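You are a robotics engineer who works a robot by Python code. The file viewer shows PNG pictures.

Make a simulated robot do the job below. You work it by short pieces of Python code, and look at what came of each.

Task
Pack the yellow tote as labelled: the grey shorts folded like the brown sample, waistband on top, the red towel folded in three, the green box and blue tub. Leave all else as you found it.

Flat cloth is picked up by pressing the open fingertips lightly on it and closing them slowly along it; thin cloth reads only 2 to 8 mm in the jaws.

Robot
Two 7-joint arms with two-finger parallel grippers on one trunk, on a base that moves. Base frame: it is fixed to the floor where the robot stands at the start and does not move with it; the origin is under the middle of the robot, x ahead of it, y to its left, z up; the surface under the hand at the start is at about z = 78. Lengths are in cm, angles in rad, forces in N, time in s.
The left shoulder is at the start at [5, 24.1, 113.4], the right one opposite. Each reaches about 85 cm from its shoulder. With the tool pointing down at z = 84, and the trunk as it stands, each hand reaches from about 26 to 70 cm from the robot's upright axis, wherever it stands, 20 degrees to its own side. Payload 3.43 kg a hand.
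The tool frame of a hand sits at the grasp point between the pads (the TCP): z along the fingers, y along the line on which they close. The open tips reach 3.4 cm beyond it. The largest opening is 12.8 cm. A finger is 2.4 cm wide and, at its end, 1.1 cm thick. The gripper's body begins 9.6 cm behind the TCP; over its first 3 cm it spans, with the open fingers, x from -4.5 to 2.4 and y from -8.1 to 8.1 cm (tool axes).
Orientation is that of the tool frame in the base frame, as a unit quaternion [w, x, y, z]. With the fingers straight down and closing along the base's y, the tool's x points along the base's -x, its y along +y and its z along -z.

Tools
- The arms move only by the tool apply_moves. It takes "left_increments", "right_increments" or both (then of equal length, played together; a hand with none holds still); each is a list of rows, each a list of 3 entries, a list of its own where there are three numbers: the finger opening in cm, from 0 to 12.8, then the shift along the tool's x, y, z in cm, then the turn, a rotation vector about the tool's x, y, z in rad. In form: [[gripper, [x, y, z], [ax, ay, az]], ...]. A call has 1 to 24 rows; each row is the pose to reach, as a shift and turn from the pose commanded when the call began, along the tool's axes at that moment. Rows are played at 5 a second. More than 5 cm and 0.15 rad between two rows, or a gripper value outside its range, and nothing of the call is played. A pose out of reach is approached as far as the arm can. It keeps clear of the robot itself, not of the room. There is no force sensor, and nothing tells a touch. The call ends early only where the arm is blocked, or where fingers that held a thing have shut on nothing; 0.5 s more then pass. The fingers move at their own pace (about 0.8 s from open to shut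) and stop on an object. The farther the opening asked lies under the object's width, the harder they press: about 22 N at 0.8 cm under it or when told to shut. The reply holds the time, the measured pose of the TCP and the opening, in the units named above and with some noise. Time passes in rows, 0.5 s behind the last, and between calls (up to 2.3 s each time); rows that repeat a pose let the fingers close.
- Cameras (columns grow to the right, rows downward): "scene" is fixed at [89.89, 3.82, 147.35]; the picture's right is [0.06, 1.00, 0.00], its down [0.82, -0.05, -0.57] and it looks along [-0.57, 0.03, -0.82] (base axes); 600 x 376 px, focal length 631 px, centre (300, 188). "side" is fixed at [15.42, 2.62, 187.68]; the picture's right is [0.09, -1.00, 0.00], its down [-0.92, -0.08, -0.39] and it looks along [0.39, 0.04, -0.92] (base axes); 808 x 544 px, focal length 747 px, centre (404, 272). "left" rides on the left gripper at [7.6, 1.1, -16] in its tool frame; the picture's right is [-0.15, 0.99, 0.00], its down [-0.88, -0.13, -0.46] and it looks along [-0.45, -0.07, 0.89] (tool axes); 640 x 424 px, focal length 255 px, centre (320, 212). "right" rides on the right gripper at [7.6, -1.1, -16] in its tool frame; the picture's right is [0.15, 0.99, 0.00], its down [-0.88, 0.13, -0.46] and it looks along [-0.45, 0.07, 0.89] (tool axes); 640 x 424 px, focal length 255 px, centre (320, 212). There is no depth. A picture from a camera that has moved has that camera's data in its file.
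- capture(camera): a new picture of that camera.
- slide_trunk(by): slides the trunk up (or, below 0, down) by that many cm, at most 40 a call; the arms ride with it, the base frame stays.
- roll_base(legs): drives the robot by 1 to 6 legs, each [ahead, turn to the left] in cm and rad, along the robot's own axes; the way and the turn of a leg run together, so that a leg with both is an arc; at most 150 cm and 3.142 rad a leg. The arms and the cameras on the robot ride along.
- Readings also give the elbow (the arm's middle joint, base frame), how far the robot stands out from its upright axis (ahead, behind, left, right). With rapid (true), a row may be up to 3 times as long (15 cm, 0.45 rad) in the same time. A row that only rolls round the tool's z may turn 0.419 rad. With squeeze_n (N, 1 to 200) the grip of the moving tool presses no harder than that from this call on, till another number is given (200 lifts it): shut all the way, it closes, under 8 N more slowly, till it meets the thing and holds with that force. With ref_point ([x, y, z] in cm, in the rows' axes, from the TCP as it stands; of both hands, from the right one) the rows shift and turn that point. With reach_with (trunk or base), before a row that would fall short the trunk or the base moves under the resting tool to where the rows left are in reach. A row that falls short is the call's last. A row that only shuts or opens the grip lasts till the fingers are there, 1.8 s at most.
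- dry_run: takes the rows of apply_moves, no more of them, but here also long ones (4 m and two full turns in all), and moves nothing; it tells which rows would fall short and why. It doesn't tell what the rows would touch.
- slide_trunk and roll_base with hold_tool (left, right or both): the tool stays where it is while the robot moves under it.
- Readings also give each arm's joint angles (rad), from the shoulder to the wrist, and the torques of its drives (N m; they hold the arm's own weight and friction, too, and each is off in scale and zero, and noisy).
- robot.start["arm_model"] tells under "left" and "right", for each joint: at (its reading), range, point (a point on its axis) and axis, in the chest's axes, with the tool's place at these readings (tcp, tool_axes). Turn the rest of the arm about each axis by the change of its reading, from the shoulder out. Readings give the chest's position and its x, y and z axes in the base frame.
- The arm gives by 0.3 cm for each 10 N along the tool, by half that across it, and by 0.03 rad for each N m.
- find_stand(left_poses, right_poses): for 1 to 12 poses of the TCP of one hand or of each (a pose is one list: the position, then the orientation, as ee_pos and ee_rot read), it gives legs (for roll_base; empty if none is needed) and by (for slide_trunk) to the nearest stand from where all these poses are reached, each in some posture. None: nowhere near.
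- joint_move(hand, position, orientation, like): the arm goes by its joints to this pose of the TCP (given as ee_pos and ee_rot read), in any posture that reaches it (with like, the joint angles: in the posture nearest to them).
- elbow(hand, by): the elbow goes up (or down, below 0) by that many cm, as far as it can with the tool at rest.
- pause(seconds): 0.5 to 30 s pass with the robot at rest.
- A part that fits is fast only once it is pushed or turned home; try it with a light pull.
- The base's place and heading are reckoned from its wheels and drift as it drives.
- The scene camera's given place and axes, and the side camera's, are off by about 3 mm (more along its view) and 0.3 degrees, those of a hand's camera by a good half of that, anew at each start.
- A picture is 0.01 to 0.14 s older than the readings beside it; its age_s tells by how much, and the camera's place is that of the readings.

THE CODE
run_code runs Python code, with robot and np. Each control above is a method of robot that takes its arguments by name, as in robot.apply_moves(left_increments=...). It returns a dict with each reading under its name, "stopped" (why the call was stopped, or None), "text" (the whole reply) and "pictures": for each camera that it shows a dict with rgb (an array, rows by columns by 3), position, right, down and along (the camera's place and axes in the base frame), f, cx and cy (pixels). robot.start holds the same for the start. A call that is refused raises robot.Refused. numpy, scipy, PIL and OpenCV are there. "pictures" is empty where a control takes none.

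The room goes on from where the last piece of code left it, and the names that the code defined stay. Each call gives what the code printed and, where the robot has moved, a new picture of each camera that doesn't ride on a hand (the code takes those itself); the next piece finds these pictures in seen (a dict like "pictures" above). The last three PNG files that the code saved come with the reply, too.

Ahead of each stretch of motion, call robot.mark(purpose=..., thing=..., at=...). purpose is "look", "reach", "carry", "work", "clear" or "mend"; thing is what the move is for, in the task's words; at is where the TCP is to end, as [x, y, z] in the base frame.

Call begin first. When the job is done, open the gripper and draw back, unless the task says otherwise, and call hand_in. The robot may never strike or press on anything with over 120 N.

Request:
begin()

```text
The code runs in /workdir/runs/start0.
t: 0.0
left_ee_pos: [51.58, 24.11, 91.93]
left_ee_rot: [0.0, -0.001, 1.0, 0.0]
left_width: 12.79
left_joint angles: [1.527, 0.749, -1.438, 1.538, -1.607, 1.672, -2.356]
left_joint torques: [14.31, -0.2, 6.3, -0.26, -0.09, -0.07, -0.04]
left_elbow: [29.0, 43.8, 112.6]
right_ee_pos: [42.64, -11.04, 99.62]
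right_ee_rot: [0.0, 0.0, 1.0, 0.0]
right_width: 12.79
right_joint angles: [1.754, 0.555, -1.48, 1.799, -1.375, 1.716, -1.874]
right_joint torques: [12.55, -0.3, 5.65, -1.07, -0.08, 0.06, -0.03]
right_elbow: [31.9, -38.7, 118.5]
trunk travel left (down, up): [-30.5, 9.6]
robot x, y, heading: [-0.12, 0.01, -0.002]
stands out: [56.0, 28.0, 50.0, 45.0]
chest position: [-0.0, 0.0, 113.36]
chest axes: [[1.0, 0.0, 0.0], [0.0, 1.0, 0.0], [0.0, 0.0, 1.0]]
at 0 s; pictures: scene, side
```

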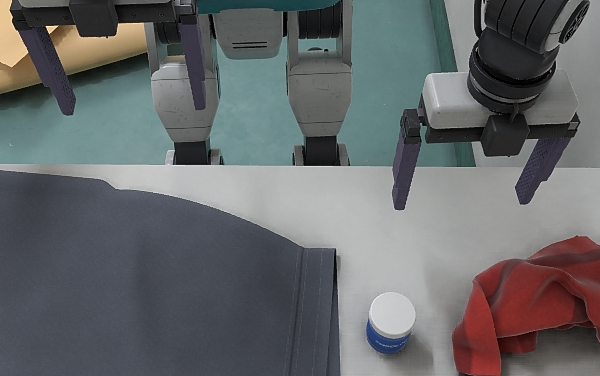

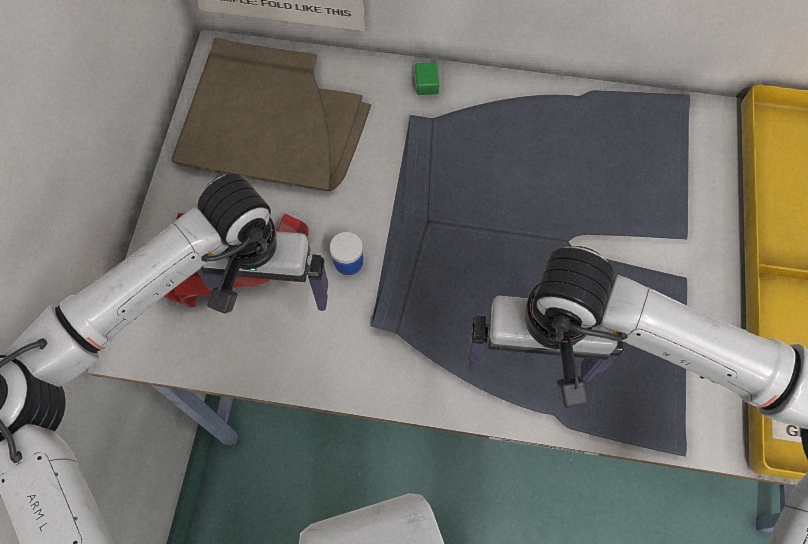

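```python
from PIL import Image
import cv2, json
print(robot.start.keys())
print(json.dumps(robot.start['arm_model'], default=lambda o: np.asarray(o).tolist())[:3000])
def cap(c, name=None, scale=1):
    r = robot.capture(camera=c)
    p = r['pictures'][c]
    im = Image.fromarray(p['rgb'])
    if scale!=1: im = im.resize((int(im.width*scale), int(im.height*scale)), Image.LANCZOS)
    if name: im.save(name)
    return p
pl = cap('left','l.png',2); pr = cap('right','r.png',2); ps=cap('side','s.png',2)
for p in (pl,pr,ps): print({k:v for k,v in p.items() if k!='rgb'})
```

```text
dict_keys(['stopped', 'text', 't', 'left_ee_pos', 'left_ee_rot', 'left_width', 'left_joint angles', 'left_joint torques', 'left_elbow', 'right_ee_pos', 'right_ee_rot', 'right_width', 'right_joint angles', 'right_joint torques', 'right_elbow', 'trunk travel left (down, up)', 'robot x, y, heading', 'stands out', 'chest position', 'chest axes', 'pictures', 'arm_model'])
{"left": {"at": [1.52629, 0.74944, -1.43763, 1.53781, -1.6071, 1.67237, -2.35637], "range": [[-1.15192, 2.96706], [-0.40143, 2.56563], [-2.56563, 2.56563], [0.03491, 2.51327], [-2.86234, 2.86234], [-2.00713, 2.00713], [-3.00197, 3.00197]], "point": [[5.0, 17.68, 0.0], [5.0, 24.12, 0.0], [11.8, 30.45, -0.3], [29.03, 43.78, -0.8], [37.21, 38.44, 0.1], [51.58, 24.11, 2.17], [51.58, 24.11, -3.33]], "axis": [[0.0, -1.0, 0.0], [0.0445, 0.0, 0.999], [-0.7314, -0.6812, 0.0326], [0.0463, -0.0972, -0.9942], [-0.7042, 0.7027, -0.1015], [0.7064, 0.7078, 0.0002], [-0.0002, -0.0001, 1.0]], "slides": [false, false, false, false, false, false, false], "tcp": [51.58, 24.11, -21.43], "tool_axes": [[-1.0, -0.0009, -0.0002], [-0.0009, 1.0, 0.0001], [0.0002, 0.0001, -1.0]]}, "right": {"at": [1.75353, 0.55432, -1.48056, 1.80013, -1.37462, 1.71496, -1.87379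], "range": [[-1.15192, 2.96706], [-0.40143, 2.56563], [-2.56563, 2.56563], [0.03491, 2.51327], [-2.86234, 2.86234], [-2.00713, 2.00713], [-3.00197, 3.00197]], "point": [[5.0, -17.67, 0.0], [5.0, -24.11, 0.0], [12.78, -29.01, 1.44], [31.92, -38.74, 5.16], [36.61, -30.31, 6.92], [42.65, -11.05, 9.86], [42.65, -11.05, 4.36]], "axis": [[0.0, -1.0, 0.0], [0.1817, 0.0, -0.9834], [0.8361, -0.5264, 0.1545], [-0.2276, -0.0766, 0.9707], [0.2961, 0.9443, 0.1439], [-0.9542, 0.2991, 0.0007], [-0.0006, 0.0005, -1.0]], "slides": [false, false, false, false, false, false, false], "tcp": [42.64, -11.04, -13.74], "tool_axes": [[-1.0, 0.0007, 0.0006], [0.0007, 1.0, 0.0005], [-0.0006, 0.0005, -1.0]]}}
{'position': array([ 44.03,  25.21, 107.87]), 'right': array([0.1466, 0.9892, 0.0011]), 'down': array([ 0.8801, -0.131 ,  0.4562]), 'along': array([ 0.4514, -0.0659, -0.8899]), 'f': 255.4, 'cx': 320.0, 'cy': 212.0, 'age_s': 0.032}
{'position': array([ 35.02, -12.17, 115.56]), 'right': array([-0.1446,  0.9895,  0.0012]), 'down': array([0.8809, 0.1282, 0.4555]), 'along': array([ 0.4506,  0.0669, -0.8902]), 'f': 255.4, 'cx': 320.0, 'cy': 212.0, 'age_s': 0.025}
{'position': array([ 15.42,   2.62, 187.68]), 'right': array([ 0.091 , -0.9959,  0.    ]), 'down': array([-0.9171, -0.0838, -0.3899]), 'along': array([ 0.3882,  0.0355, -0.9209]), 'f': 747.3, 'cx': 404.0, 'cy': 272.0, 'age_s': 0.02}
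at 0 s; pictures: l.png, r.png, s.png
```

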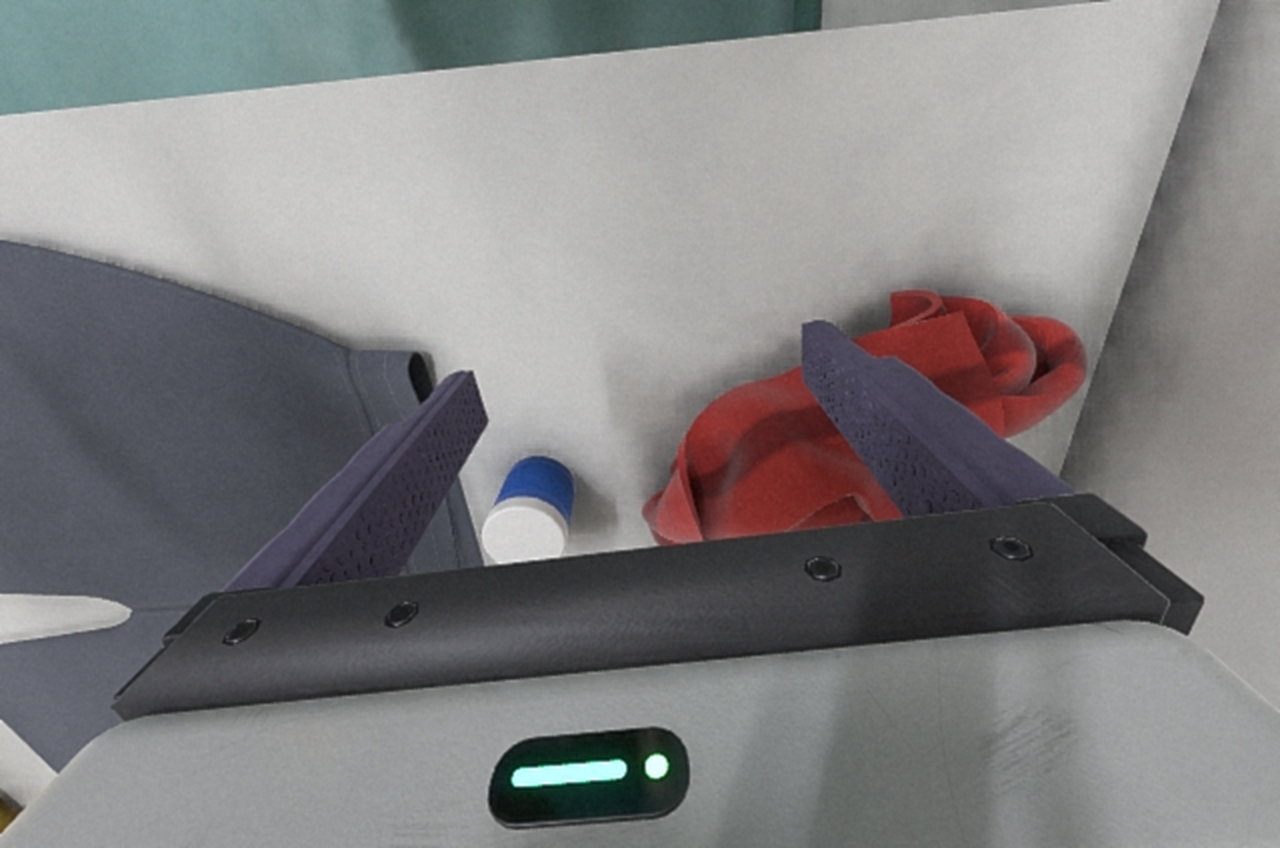

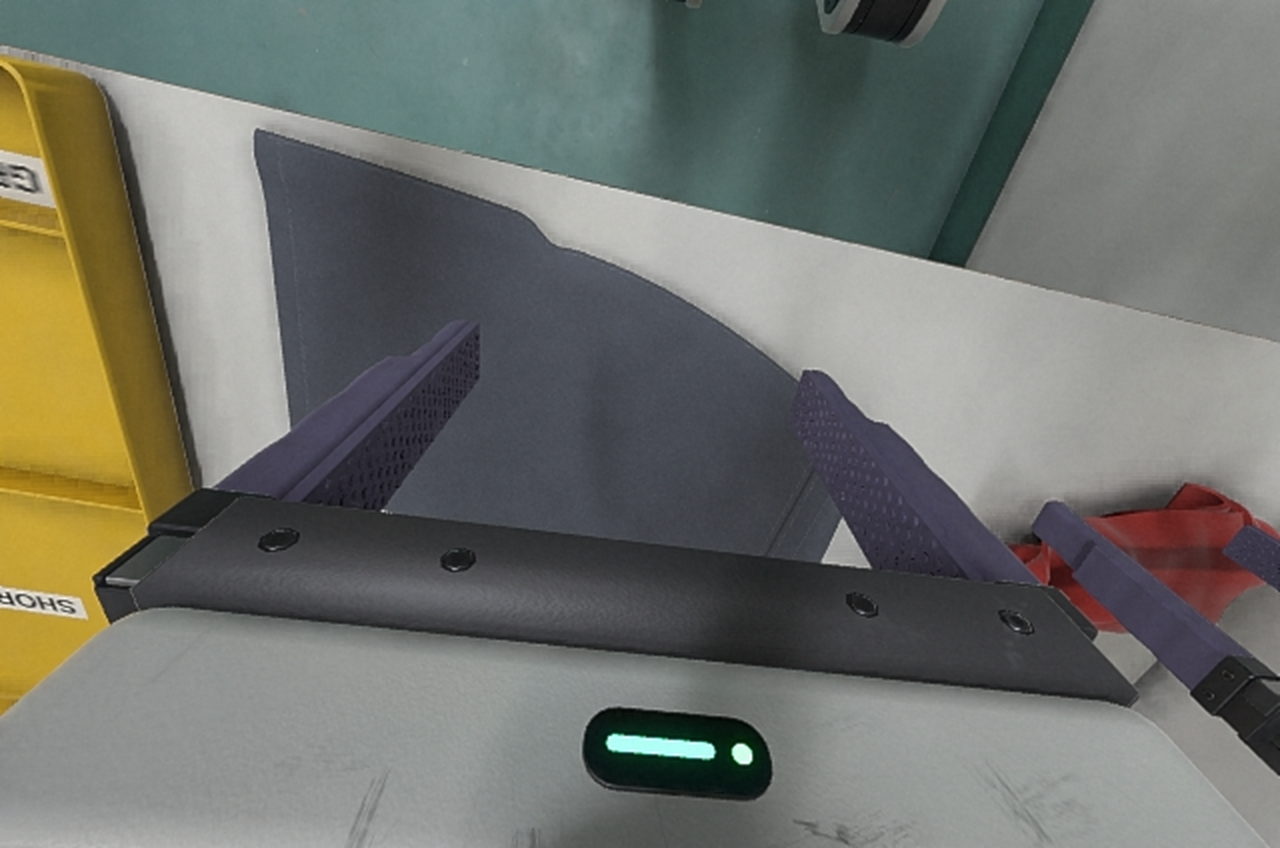

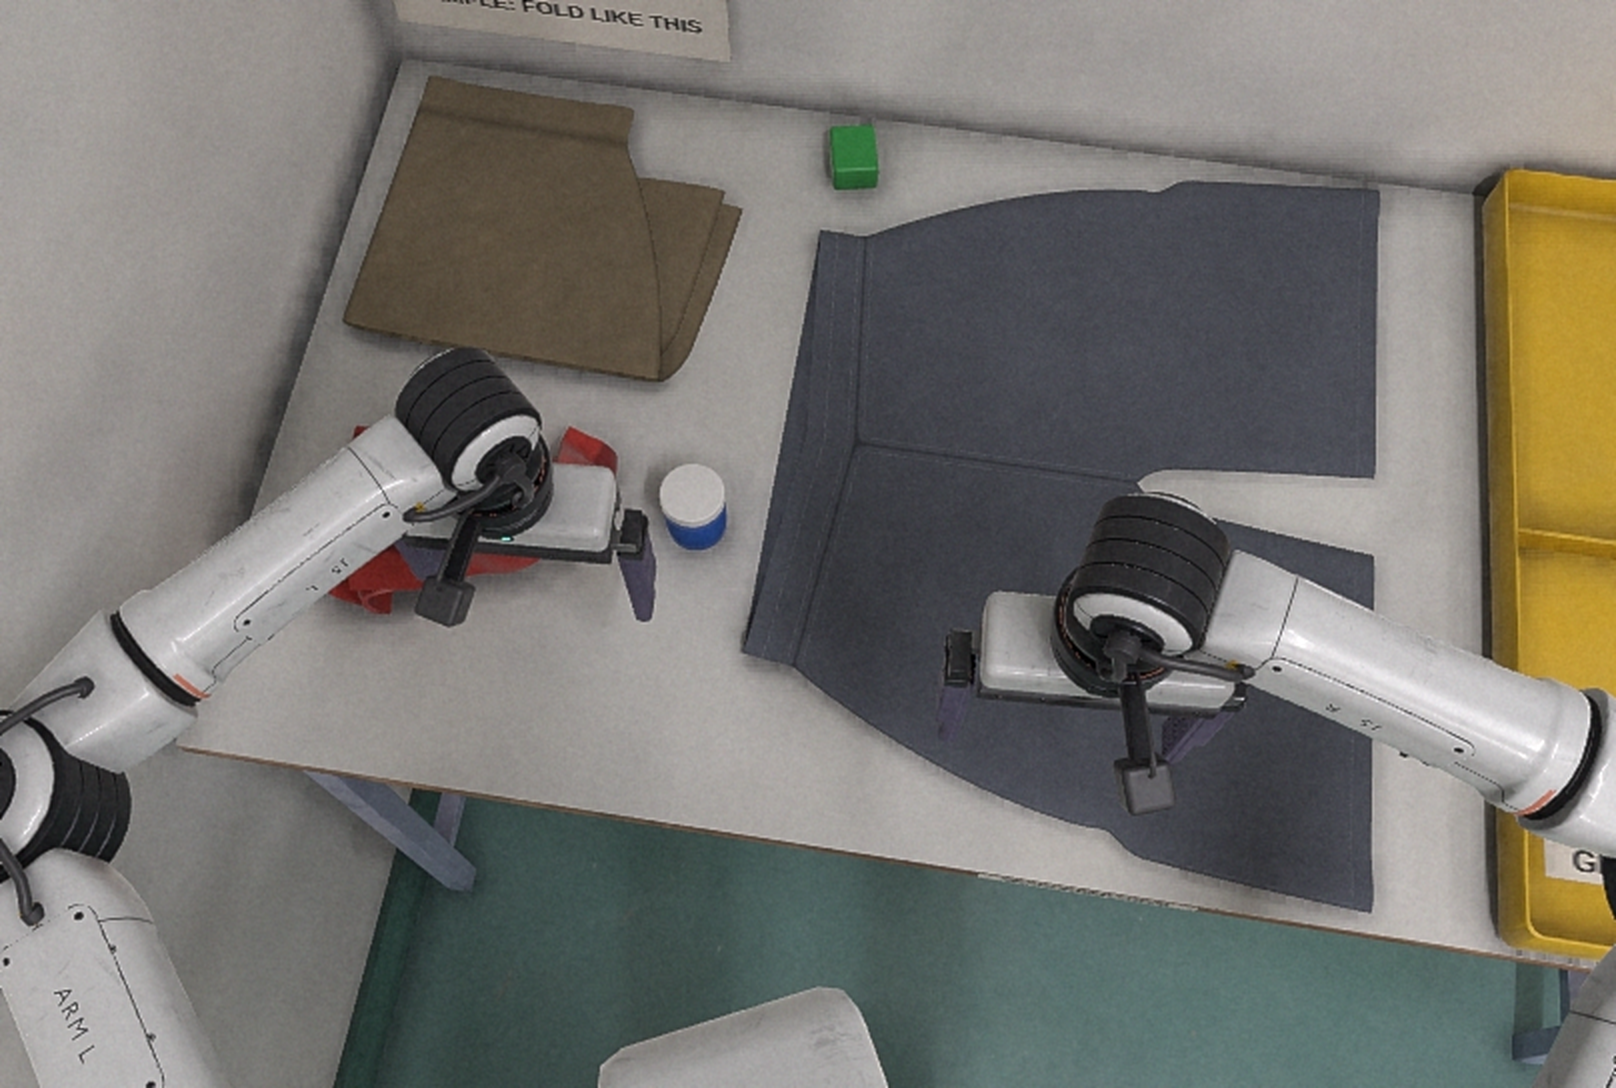

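```python
from PIL import ImageDraw
def ray(p,u,v):
    d = np.array(p['along'])+np.array(p['right'])*(u-p['cx'])/p['f']+np.array(p['down'])*(v-p['cy'])/p['f']
    return np.array(p['position'],float), d/np.linalg.norm(d)
def onz(p,u,v,z=78):
    o,d=ray(p,u,v); return o+d*(z-o[2])/d[2]
def proj(p,P):
    P=np.asarray(P,float)-np.array(p['position']); w=P@np.array(p['along'])
    return np.stack([p['cx']+p['f']*(P@np.array(p['right']))/w, p['cy']+p['f']*(P@np.array(p['down']))/w],-1)
def tri(obs):
    A=np.zeros((3,3));b=np.zeros(3)
    for p,u,v in obs:
        o,d=ray(p,u,v);M=np.eye(3)-np.outer(d,d);A+=M;b+=M@o
    X=np.linalg.solve(A,b)
    return X,[np.round(proj(p,X)-[u,v],1) for p,u,v in obs]
def ortho(p,name,z=78,xr=(20,105),yr=(-75,60),s=11,grid=10,gamma=1.0):
    xs=xr[1]-np.arange(int((xr[1]-xr[0])*s))/s; ys=yr[1]-np.arange(int((yr[1]-yr[0])*s))/s
    X,Y=np.meshgrid(xs,ys,indexing='ij'); P=np.stack([X,Y,np.full_like(X,z)],-1)
    uv=proj(p,P).astype(np.float32)
    w=(P-np.array(p['position']))@np.array(p['along'])
    uv[w<=0]=-10
    im=cv2.remap(p['rgb'],uv[...,0]-0.0,uv[...,1]-0.0,cv2.INTER_CUBIC)
    if gamma!=1: im=(255*(im/255.)**gamma).astype(np.uint8)
    im=Image.fromarray(im); d=ImageDraw.Draw(im,'RGBA')
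    if grid:
        for x in range(int(np.ceil(xr[0]/grid)*grid),int(xr[1])+1,grid):
            r=(xr[1]-x)*s; d.line([(0,r),(im.width,r)],fill=(0,255,255,70)); d.text((2,r),str(x),fill=(255,255,0,255))
        for y in range(int(np.ceil(yr[0]/grid)*grid),int(yr[1])+1,grid):
            c=(yr[1]-y)*s; d.line([(c,0),(c,im.height)],fill=(0,255,255,70)); d.text((c+2,2),str(y),fill=(255,255,0,255))
    if name: im.save(name)
    return im
psc=cap('scene')
ortho(ps,'o1.png',gamma=0.8); ortho(pr,'o2.png',yr=(-100,35)); ortho(psc,'o3.png')
```

```text
at 0 s; pictures: o1.png, o2.png, o3.png
```

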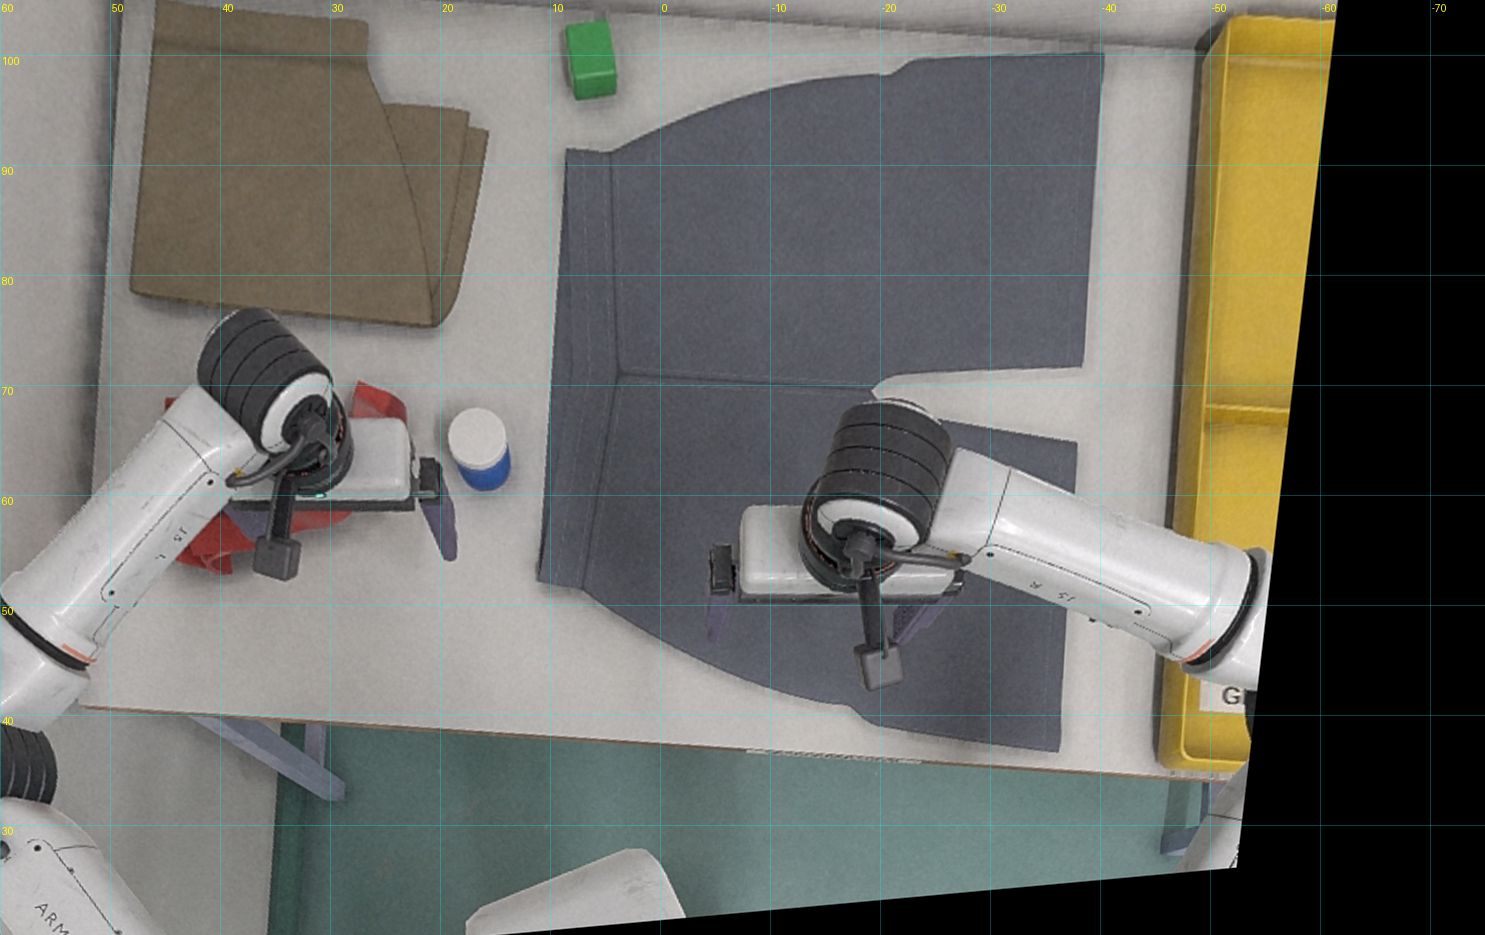

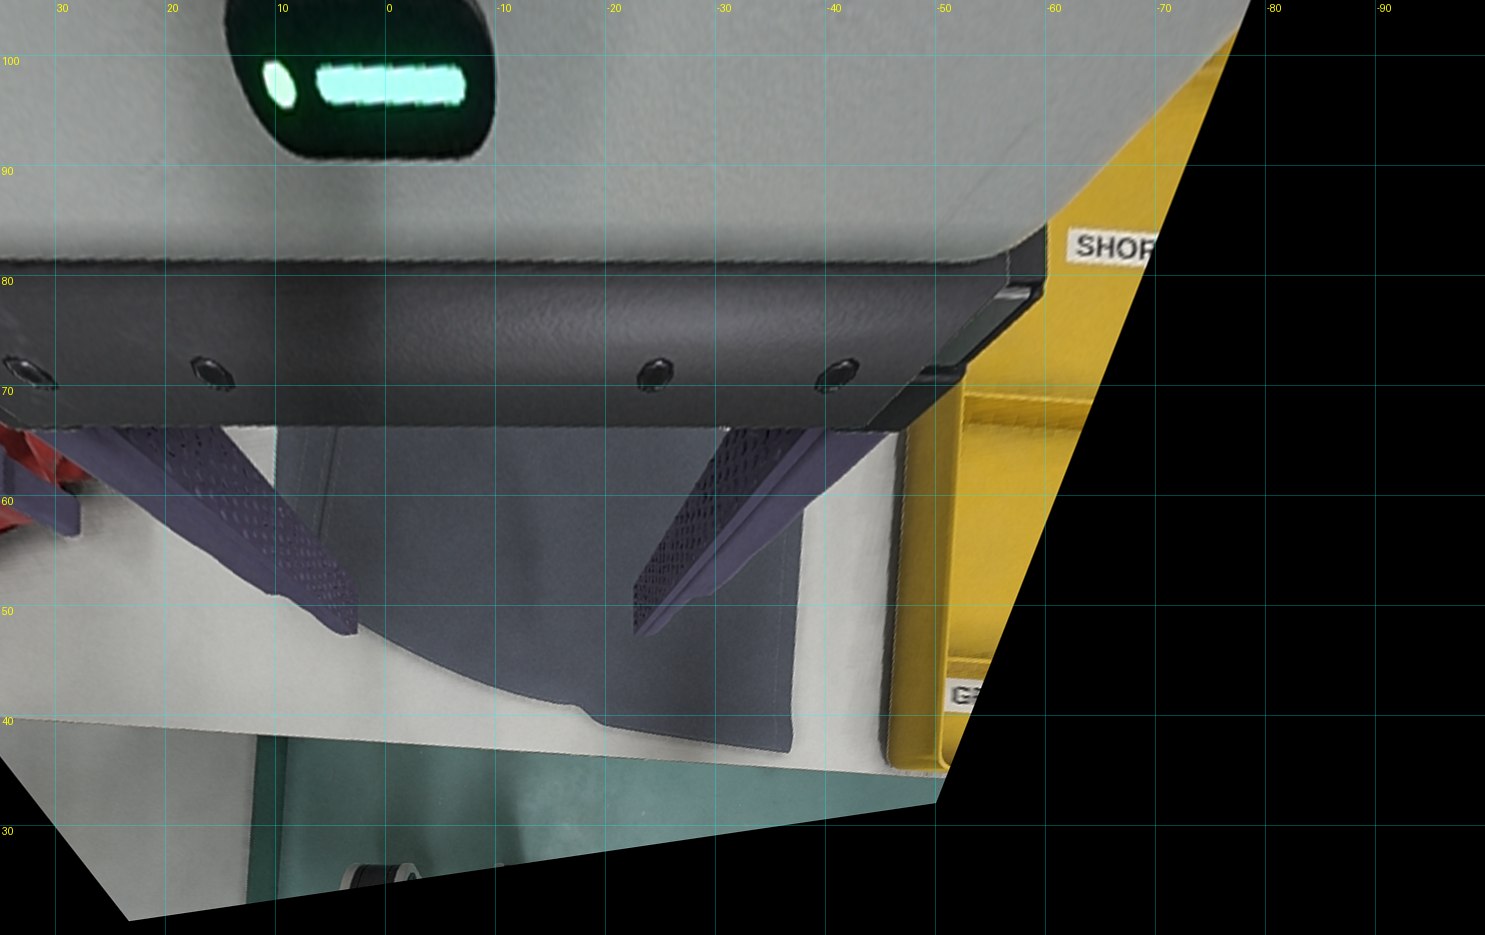

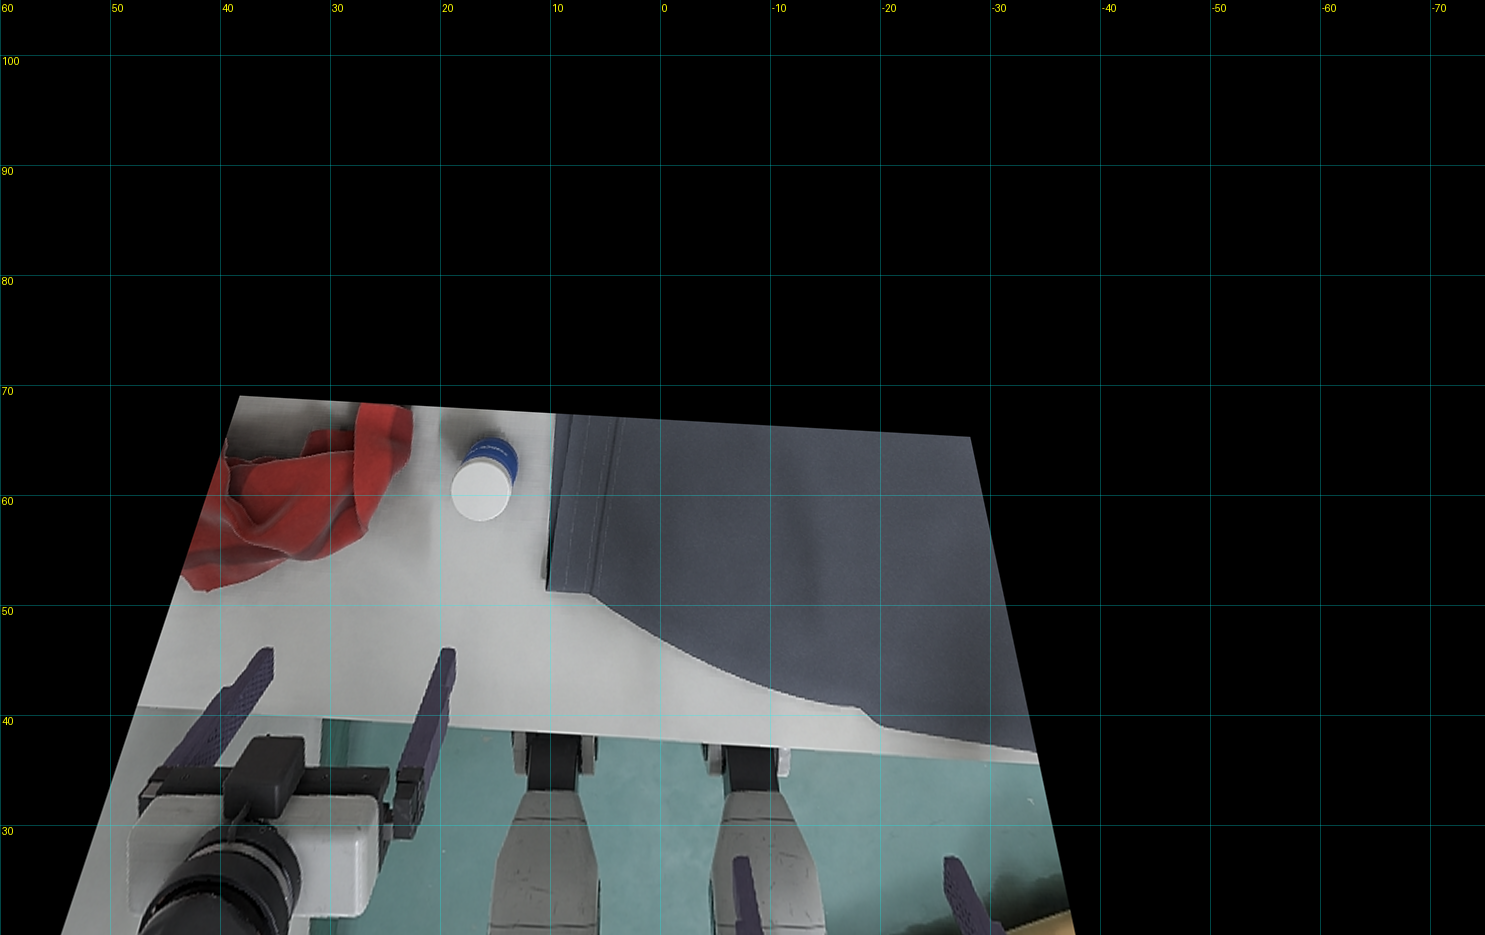

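```python
from scipy.spatial.transform import Rotation as Rot, Slerp
def avgcap(c,n=6):
    L=[robot.capture(camera=c)['pictures'][c] for _ in range(n)]
    p=dict(L[-1]); p['rgb']=np.mean([q['rgb'].astype(float) for q in L],0).round().astype(np.uint8); return p
def crop(p,box,name,s=4,gamma=1):
    a=p['rgb']
    if gamma!=1: a=(255*(a/255.)**gamma).astype(np.uint8)
    im=Image.fromarray(a).crop(box); im=im.resize((int(im.width*s),int(im.height*s)),Image.BICUBIC); im.save(name); return im
S0=avgcap('side',10); C0=avgcap('scene',10); L0=avgcap('left'); R0=avgcap('right')
crop(S0,(150,0,460,210),'a.png',5,0.7); crop(C0,(0,0,600,376),'b.png',2.5,0.8)
def quat(R):
    q=Rot.from_matrix(R).as_quat(); return [float(q[3]),float(q[0]),float(q[1]),float(q[2])]
def mat(q): return Rot.from_quat([q[1],q[2],q[3],q[0]]).as_matrix()
DOWN=np.diag([-1.,1,-1])
def ori(yaw=0,tilt=0,tdir=0):
    # yaw about vertical; then fingers leaned by tilt so that they point toward azimuth tdir
    R=Rot.from_euler('z',yaw).as_matrix()@DOWN
    ax=np.array([np.sin(tdir),-np.cos(tdir),0])
    return Rot.from_rotvec(ax*tilt).as_matrix()@R
print(ori(0,0.5,0)[:,2])
for x in (75,80,85,90,95,100,110):
    try:
        r=robot.find_stand(right_poses=[[x,-30,81.4]+quat(ori())])
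        print(x,r.get('text'))
    except Exception as e: print(x,e)
```

```text
[ 0.47942554  0.         -0.87758256]
75 legs: [[22.5, 0.0]]
by: 0.0
80 legs: [[0.0, -0.464], [16.77, 0.0], [0.0, 0.988]]
by: -10.0
85 legs: [[0.0, -0.464], [16.77, 0.0], [0.0, 1.511]]
by: -10.0
90 legs: [[0.0, -0.464], [16.77, 0.0], [0.0, 1.511]]
by: -10.0
95 legs: [[0.0, -0.983], [27.04, 0.0], [0.0, 2.03]]
by: -20.0
100 legs: None
by: None
110 legs: None
by: None
at 0 s; pictures: scene, side, a.png, b.png
```

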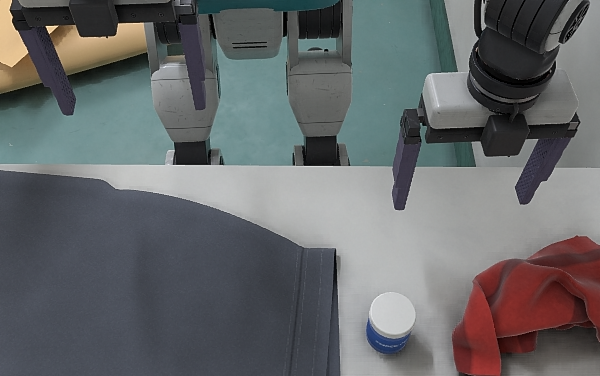

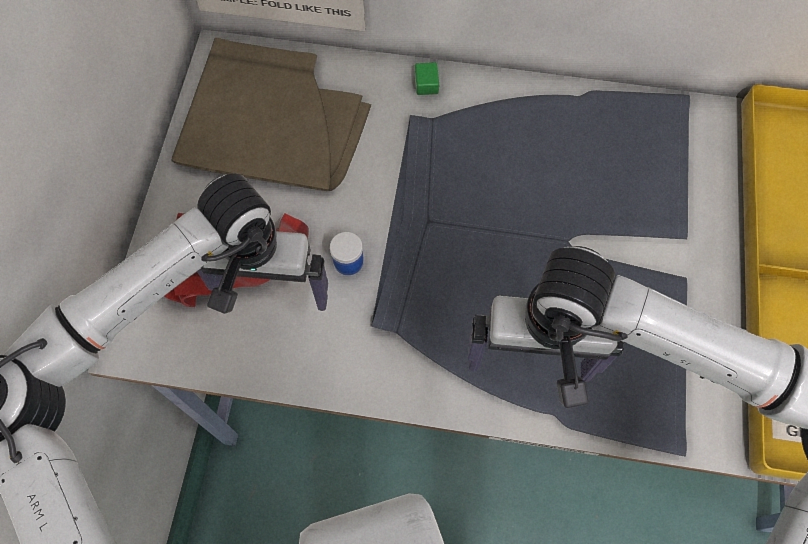

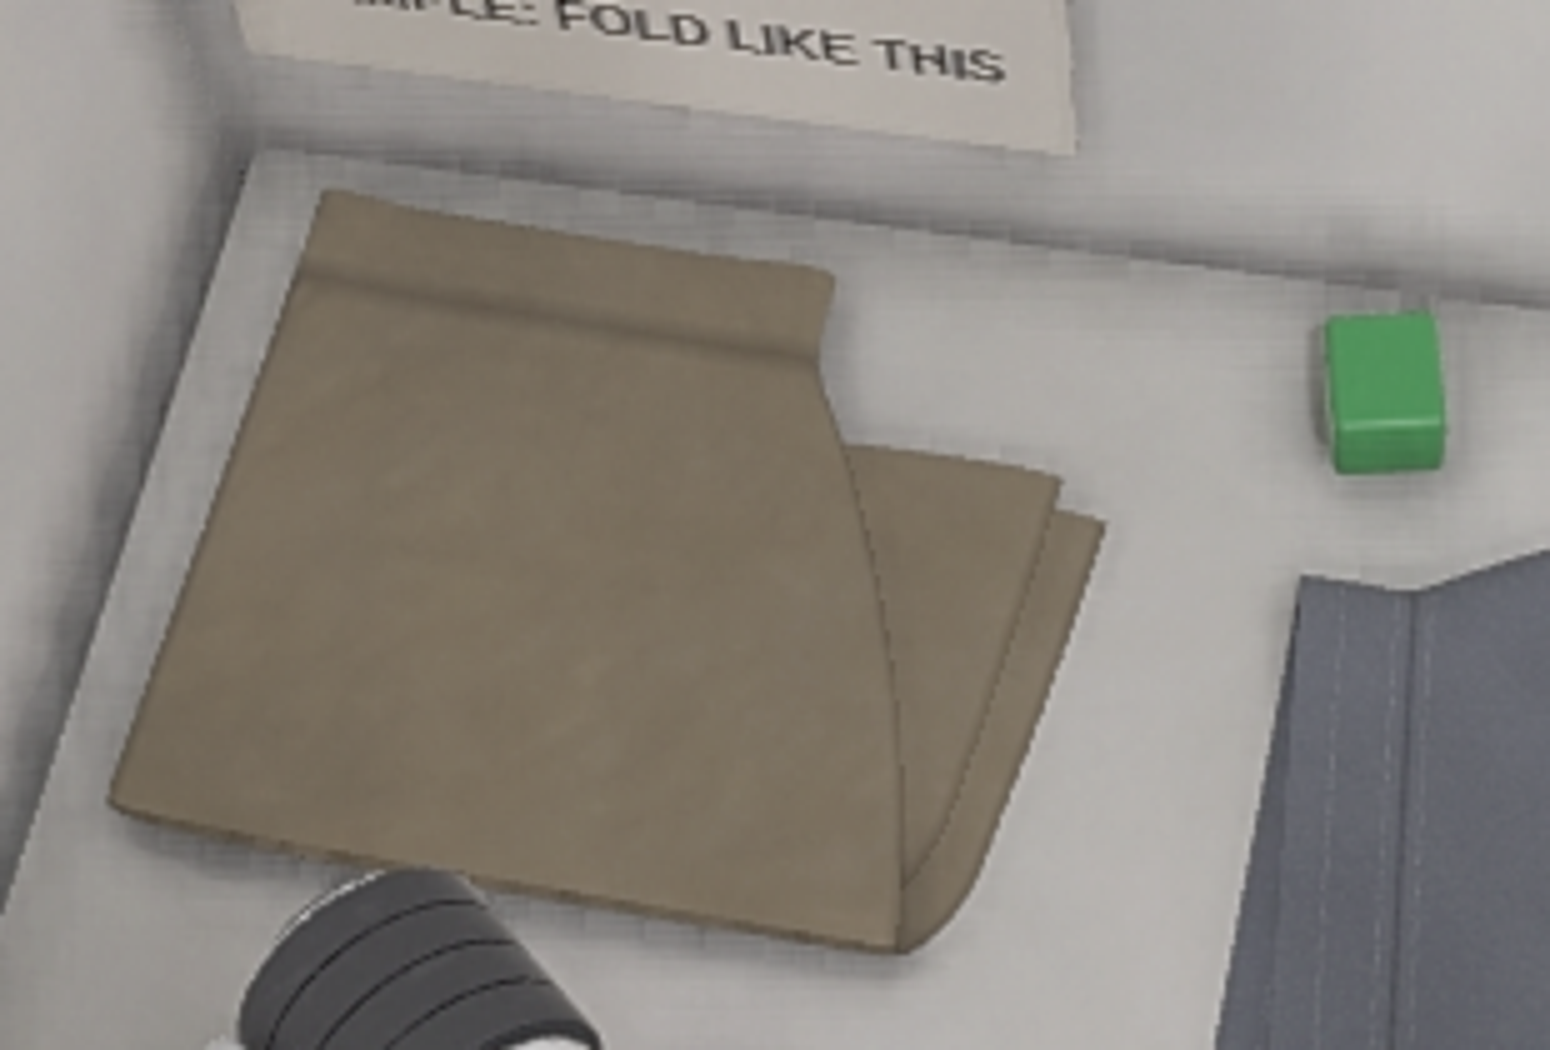

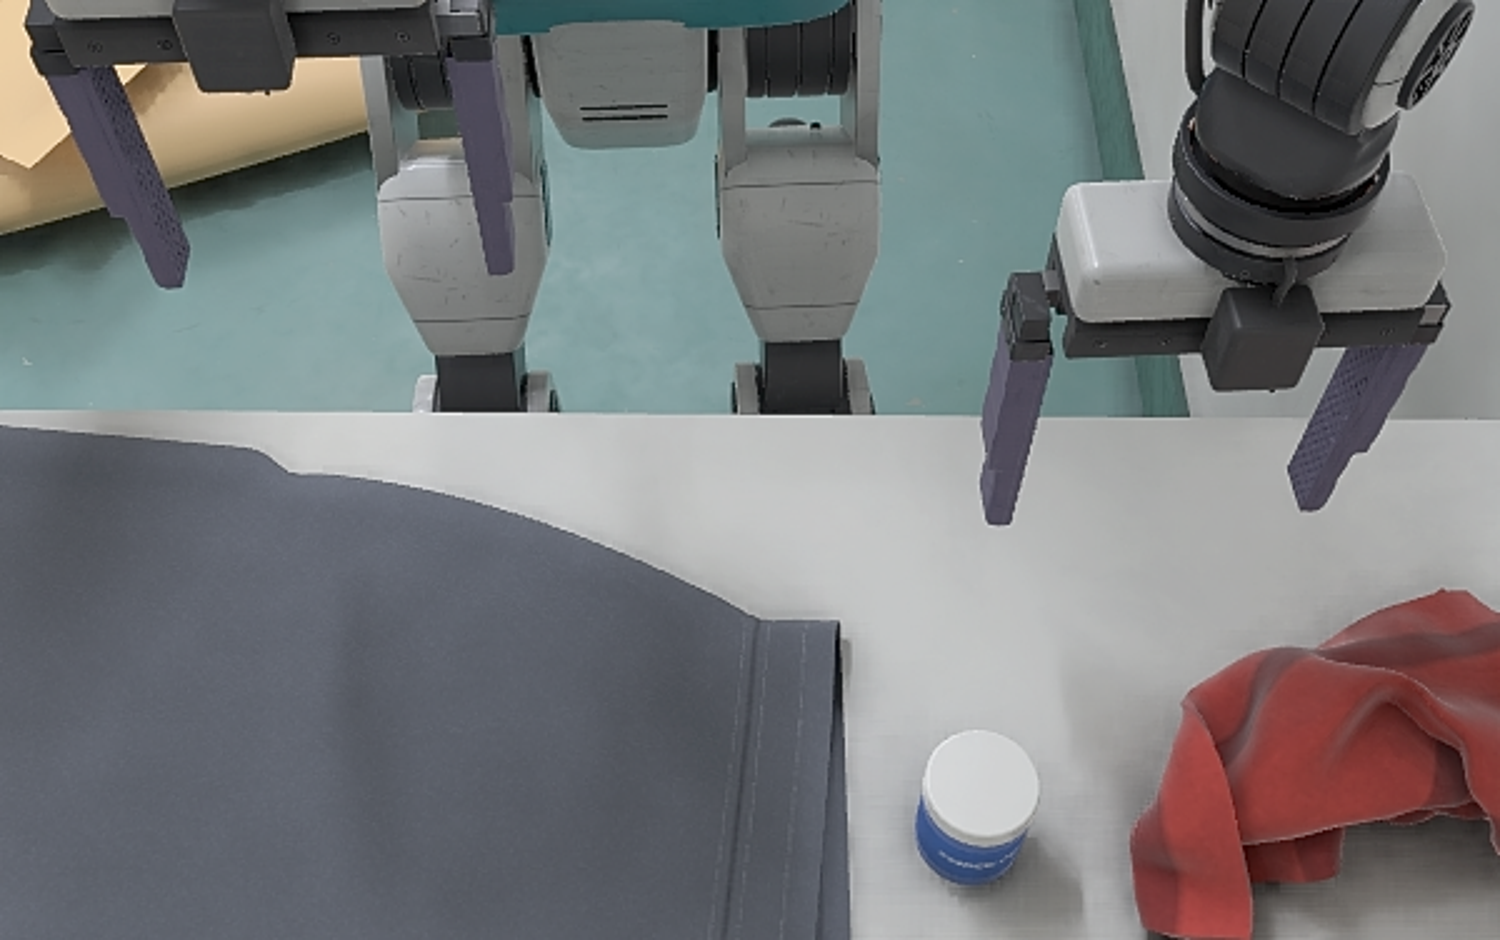

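```python
def endpose(legs,st=(0,0,0)):
    x,y,h=st
    for a,t in legs:
        if abs(t)<1e-6: x+=a*np.cos(h);y+=a*np.sin(h)
        else:
            r=a/t; x+=r*(np.sin(h+t)-np.sin(h)); y+=-r*(np.cos(h+t)-np.cos(h)); h+=t
    return np.round([x,y,h],3)
def fs(l=None,r=None):
    k={}
    if l: k['left_poses']=l
    if r: k['right_poses']=r
    o=robot.find_stand(**k)
    return (None if o['legs'] is None else endpose(o['legs'])),o['by']
for t in (0,0.4,0.7):
  for x in (70,75,80,85,90,95,100):
    print(t,x,fs([[x,8,81.4]+quat(ori(0,t))],[[x,-38,81.4]+quat(ori(0,t))]))
```

```text
0 70 (array([22.5,  0. ,  0. ]), 0.0)
0 75 (array([22.508, -7.484,  0.   ]), 0.0)
0 80 (array([ 22.499, -14.999,   0.   ]), 0.0)
0 85 (None, None)
0 90 (None, None)
0 95 (None, None)
0 100 (None, None)
0.4 70 (array([15.,  0.,  0.]), 0.0)
0.4 75 (array([14.997, -7.505,  0.   ]), 0.0)
0.4 80 (array([22.5,  0. ,  0. ]), 0.0)
0.4 85 (array([ 22.499, -14.999,   0.   ]), 0.0)
0.4 90 (array([ 22.499, -14.999,   0.   ]), 0.0)
0.4 95 (None, None)
0.4 100 (None, None)
0.7 70 (array([7.5, 0. , 0. ]), 0.0)
0.7 75 (array([15.,  0.,  0.]), 0.0)
0.7 80 (array([14.997, -7.505,  0.   ]), 0.0)
0.7 85 (array([22.5,  0. ,  0. ]), 0.0)
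0.7 90 (array([ 22.499, -14.999,   0.   ]), 0.0)
0.7 95 (array([ 22.499, -14.999,   0.   ]), 0.0)
0.7 100 (None, None)
at 0 s; pictures: scene, side
```

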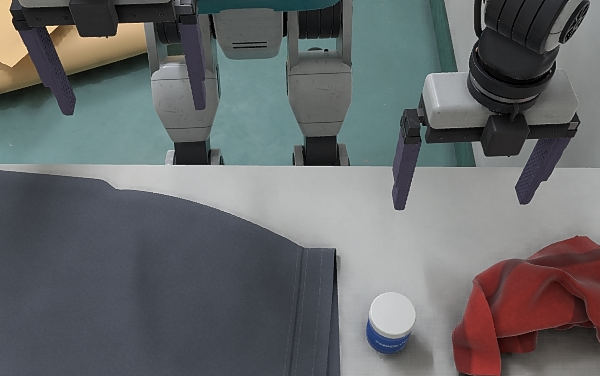

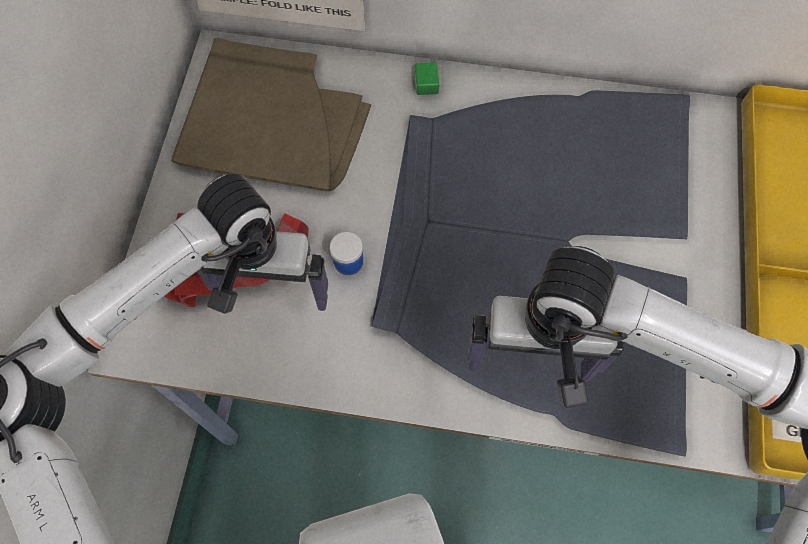

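```python
from scipy.optimize import least_squares
AM=robot.start['arm_model']
def fk(side,q,full=False):
    m=AM[side]; R=np.eye(3); t=np.zeros(3); pts=[]
    for i in range(7):
        a=np.array(m['axis'][i]);a=a/np.linalg.norm(a); p=np.array(m['point'][i])
        pts.append(R@p+t)
        Ri=Rot.from_rotvec(a*(q[i]-m['at'][i])).as_matrix()
        t=R@(p-Ri@p)+t; R=R@Ri
    P=R@np.array(m['tcp'])+t; Rt=R@np.array(m['tool_axes']).T
    return (P,Rt,pts) if full else (P,Rt)
def ik(side,P,R,st,q0=None,cz=113.36,w=0.3):
    Rz=Rot.from_euler('z',st[2]).as_matrix(); Pc=Rz.T@(np.array(P,float)-[st[0],st[1],cz]); Rc=Rz.T@R
    m=AM[side]; rg=np.array(m['range']); q0=np.array(m['at'] if q0 is None else q0)
    q0=np.clip(q0,rg[:,0]+0.031,rg[:,1]-0.031)
    def f(q):
        p,r=fk(side,q); return np.r_[p-Pc,30*Rot.from_matrix(r@Rc.T).as_rotvec(),w*(q-q0)]
    s=least_squares(f,q0,bounds=(rg[:,0]+0.03,rg[:,1]-0.03))
    e=f(s.x); pts=fk(side,s.x,True)[2]
    return s.x,round(float(np.linalg.norm(e[:6])),2),np.round(Rz@pts[3]+[st[0],st[1],cz],1)
for y in (-60,-80,-100,-120):
  for x in (60,75,80,83):
    print(y,x,fs([[x,y+24,81.4]+quat(ori(0,0))],[[x,y-24,81.4]+quat(ori(0,0))]))
for z in (70,75,78):
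    print(z,fs([[82,8,z]+quat(ori(0,0))],[[82,-38,z]+quat(ori(0,0))]))
```

```text
-60 60 (array([ 22.509, -29.993,   0.   ]), 0.0)
-60 75 (array([ 14.973, -52.507,   0.   ]), -10.0)
-60 80 (None, None)
-60 83 (None, None)
-80 60 (array([  7.442, -67.511,   0.   ]), -10.0)
-80 75 (array([  45.123, -119.954,    0.   ]), 0.0)
-80 80 (array([  52.426, -120.031,    0.   ]), 0.0)
-80 83 (array([  52.426, -120.031,    0.   ]), 0.0)
-100 60 (array([  7.503, -97.502,   0.   ]), 0.0)
-100 75 (array([  29.909, -112.523,    0.   ]), 0.0)
-100 80 (array([  29.909, -112.523,    0.   ]), 0.0)
-100 83 (array([  37.608, -119.963,    0.   ]), 0.0)
-120 60 (array([  14.99 , -105.005,    0.   ]), 0.0)
-120 75 (array([  22.433, -112.515,    0.   ]), 0.0)
-120 80 (array([  29.909, -112.523,    0.   ]), 0.0)
-120 83 (array([  29.909, -112.523,    0.   ]), -10.0)
70 (array([ 22.499, -14.999,   0.   ]), 0.0)
75 (array([ 22.499, -14.999,   0.   ]), 0.0)
78 (array([ 22.499, -14.999,   0.   ]), 0.0)
at 0 s; pictures: scene, side
```

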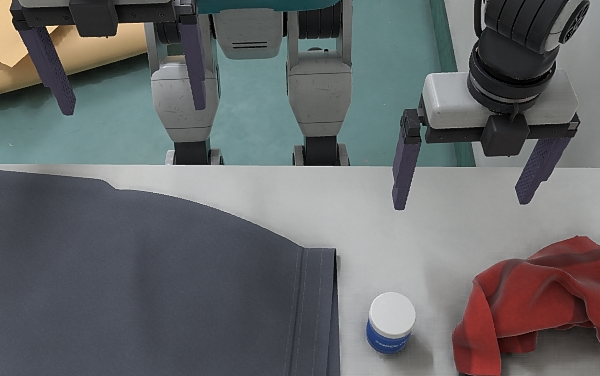

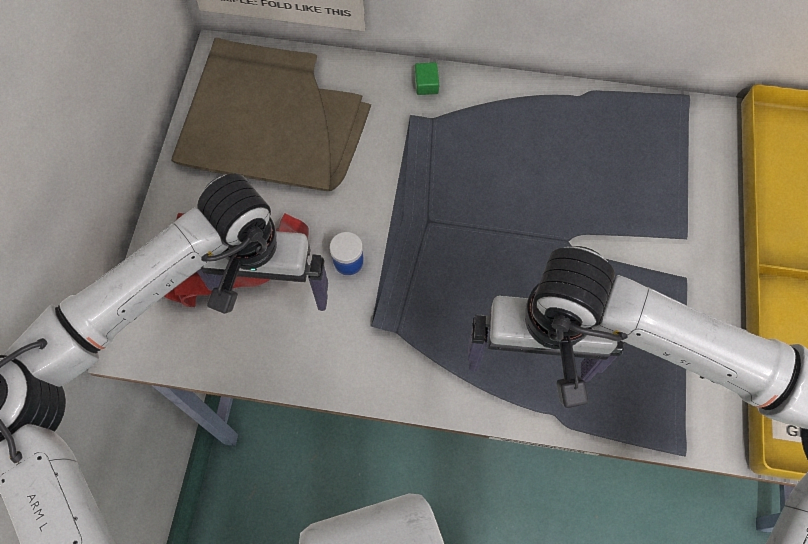

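```python
legs=[[12.9,-1.3],[12.3,1.236],[3.9,0]]
print(endpose(legs[:1]),endpose(legs[:2]),endpose(legs))
robot.mark(purpose="reach",thing="grey shorts",at=[88,6,81.5])
r=robot.roll_base(legs=legs[:1]); print(r['text'])
L1=avgcap('left',4);R1=avgcap('right',4)
crop(L1,(0,0,640,424),'l.png',2);crop(R1,(0,0,640,424),'r.png',2)
```

```text
[ 9.561 -7.269 -1.3  ] [ 18.514 -14.538  -0.064] [ 22.406 -14.787  -0.064]
t: 3.8
left_ee_pos: [45.51, -51.57, 91.94]
left_ee_rot: [0.0, 0.614, 0.789, 0.0]
left_width: 12.79
left_joint angles: [1.525, 0.749, -1.438, 1.538, -1.607, 1.672, -2.356]
left_joint torques: [13.57, -0.74, 7.0, 0.33, 0.0, -0.08, 0.02]
left_elbow: [59.1, -24.9, 112.6]
right_ee_pos: [9.22, -51.46, 99.61]
right_ee_rot: [0.0, 0.615, 0.789, 0.0]
right_width: 12.79
right_joint angles: [1.752, 0.555, -1.48, 1.801, -1.375, 1.716, -1.874]
right_joint torques: [13.5, -1.08, 6.11, -1.52, -0.08, 0.17, 0.09]
right_elbow: [-20.3, -47.8, 118.5]
trunk travel left (down, up): [-30.5, 9.6]
robot x, y, heading: [9.67, -7.41, -1.327]
stands out: [56.0, 28.0, 50.0, 45.0]
chest position: [9.55, -7.42, 113.36]
chest axes: [[0.244, -0.9698, 0.0001], [0.9698, 0.244, -0.0001], [0.0, 0.0001, 1.0]]
at 4 s; pictures: scene, side, l.png, r.png
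```

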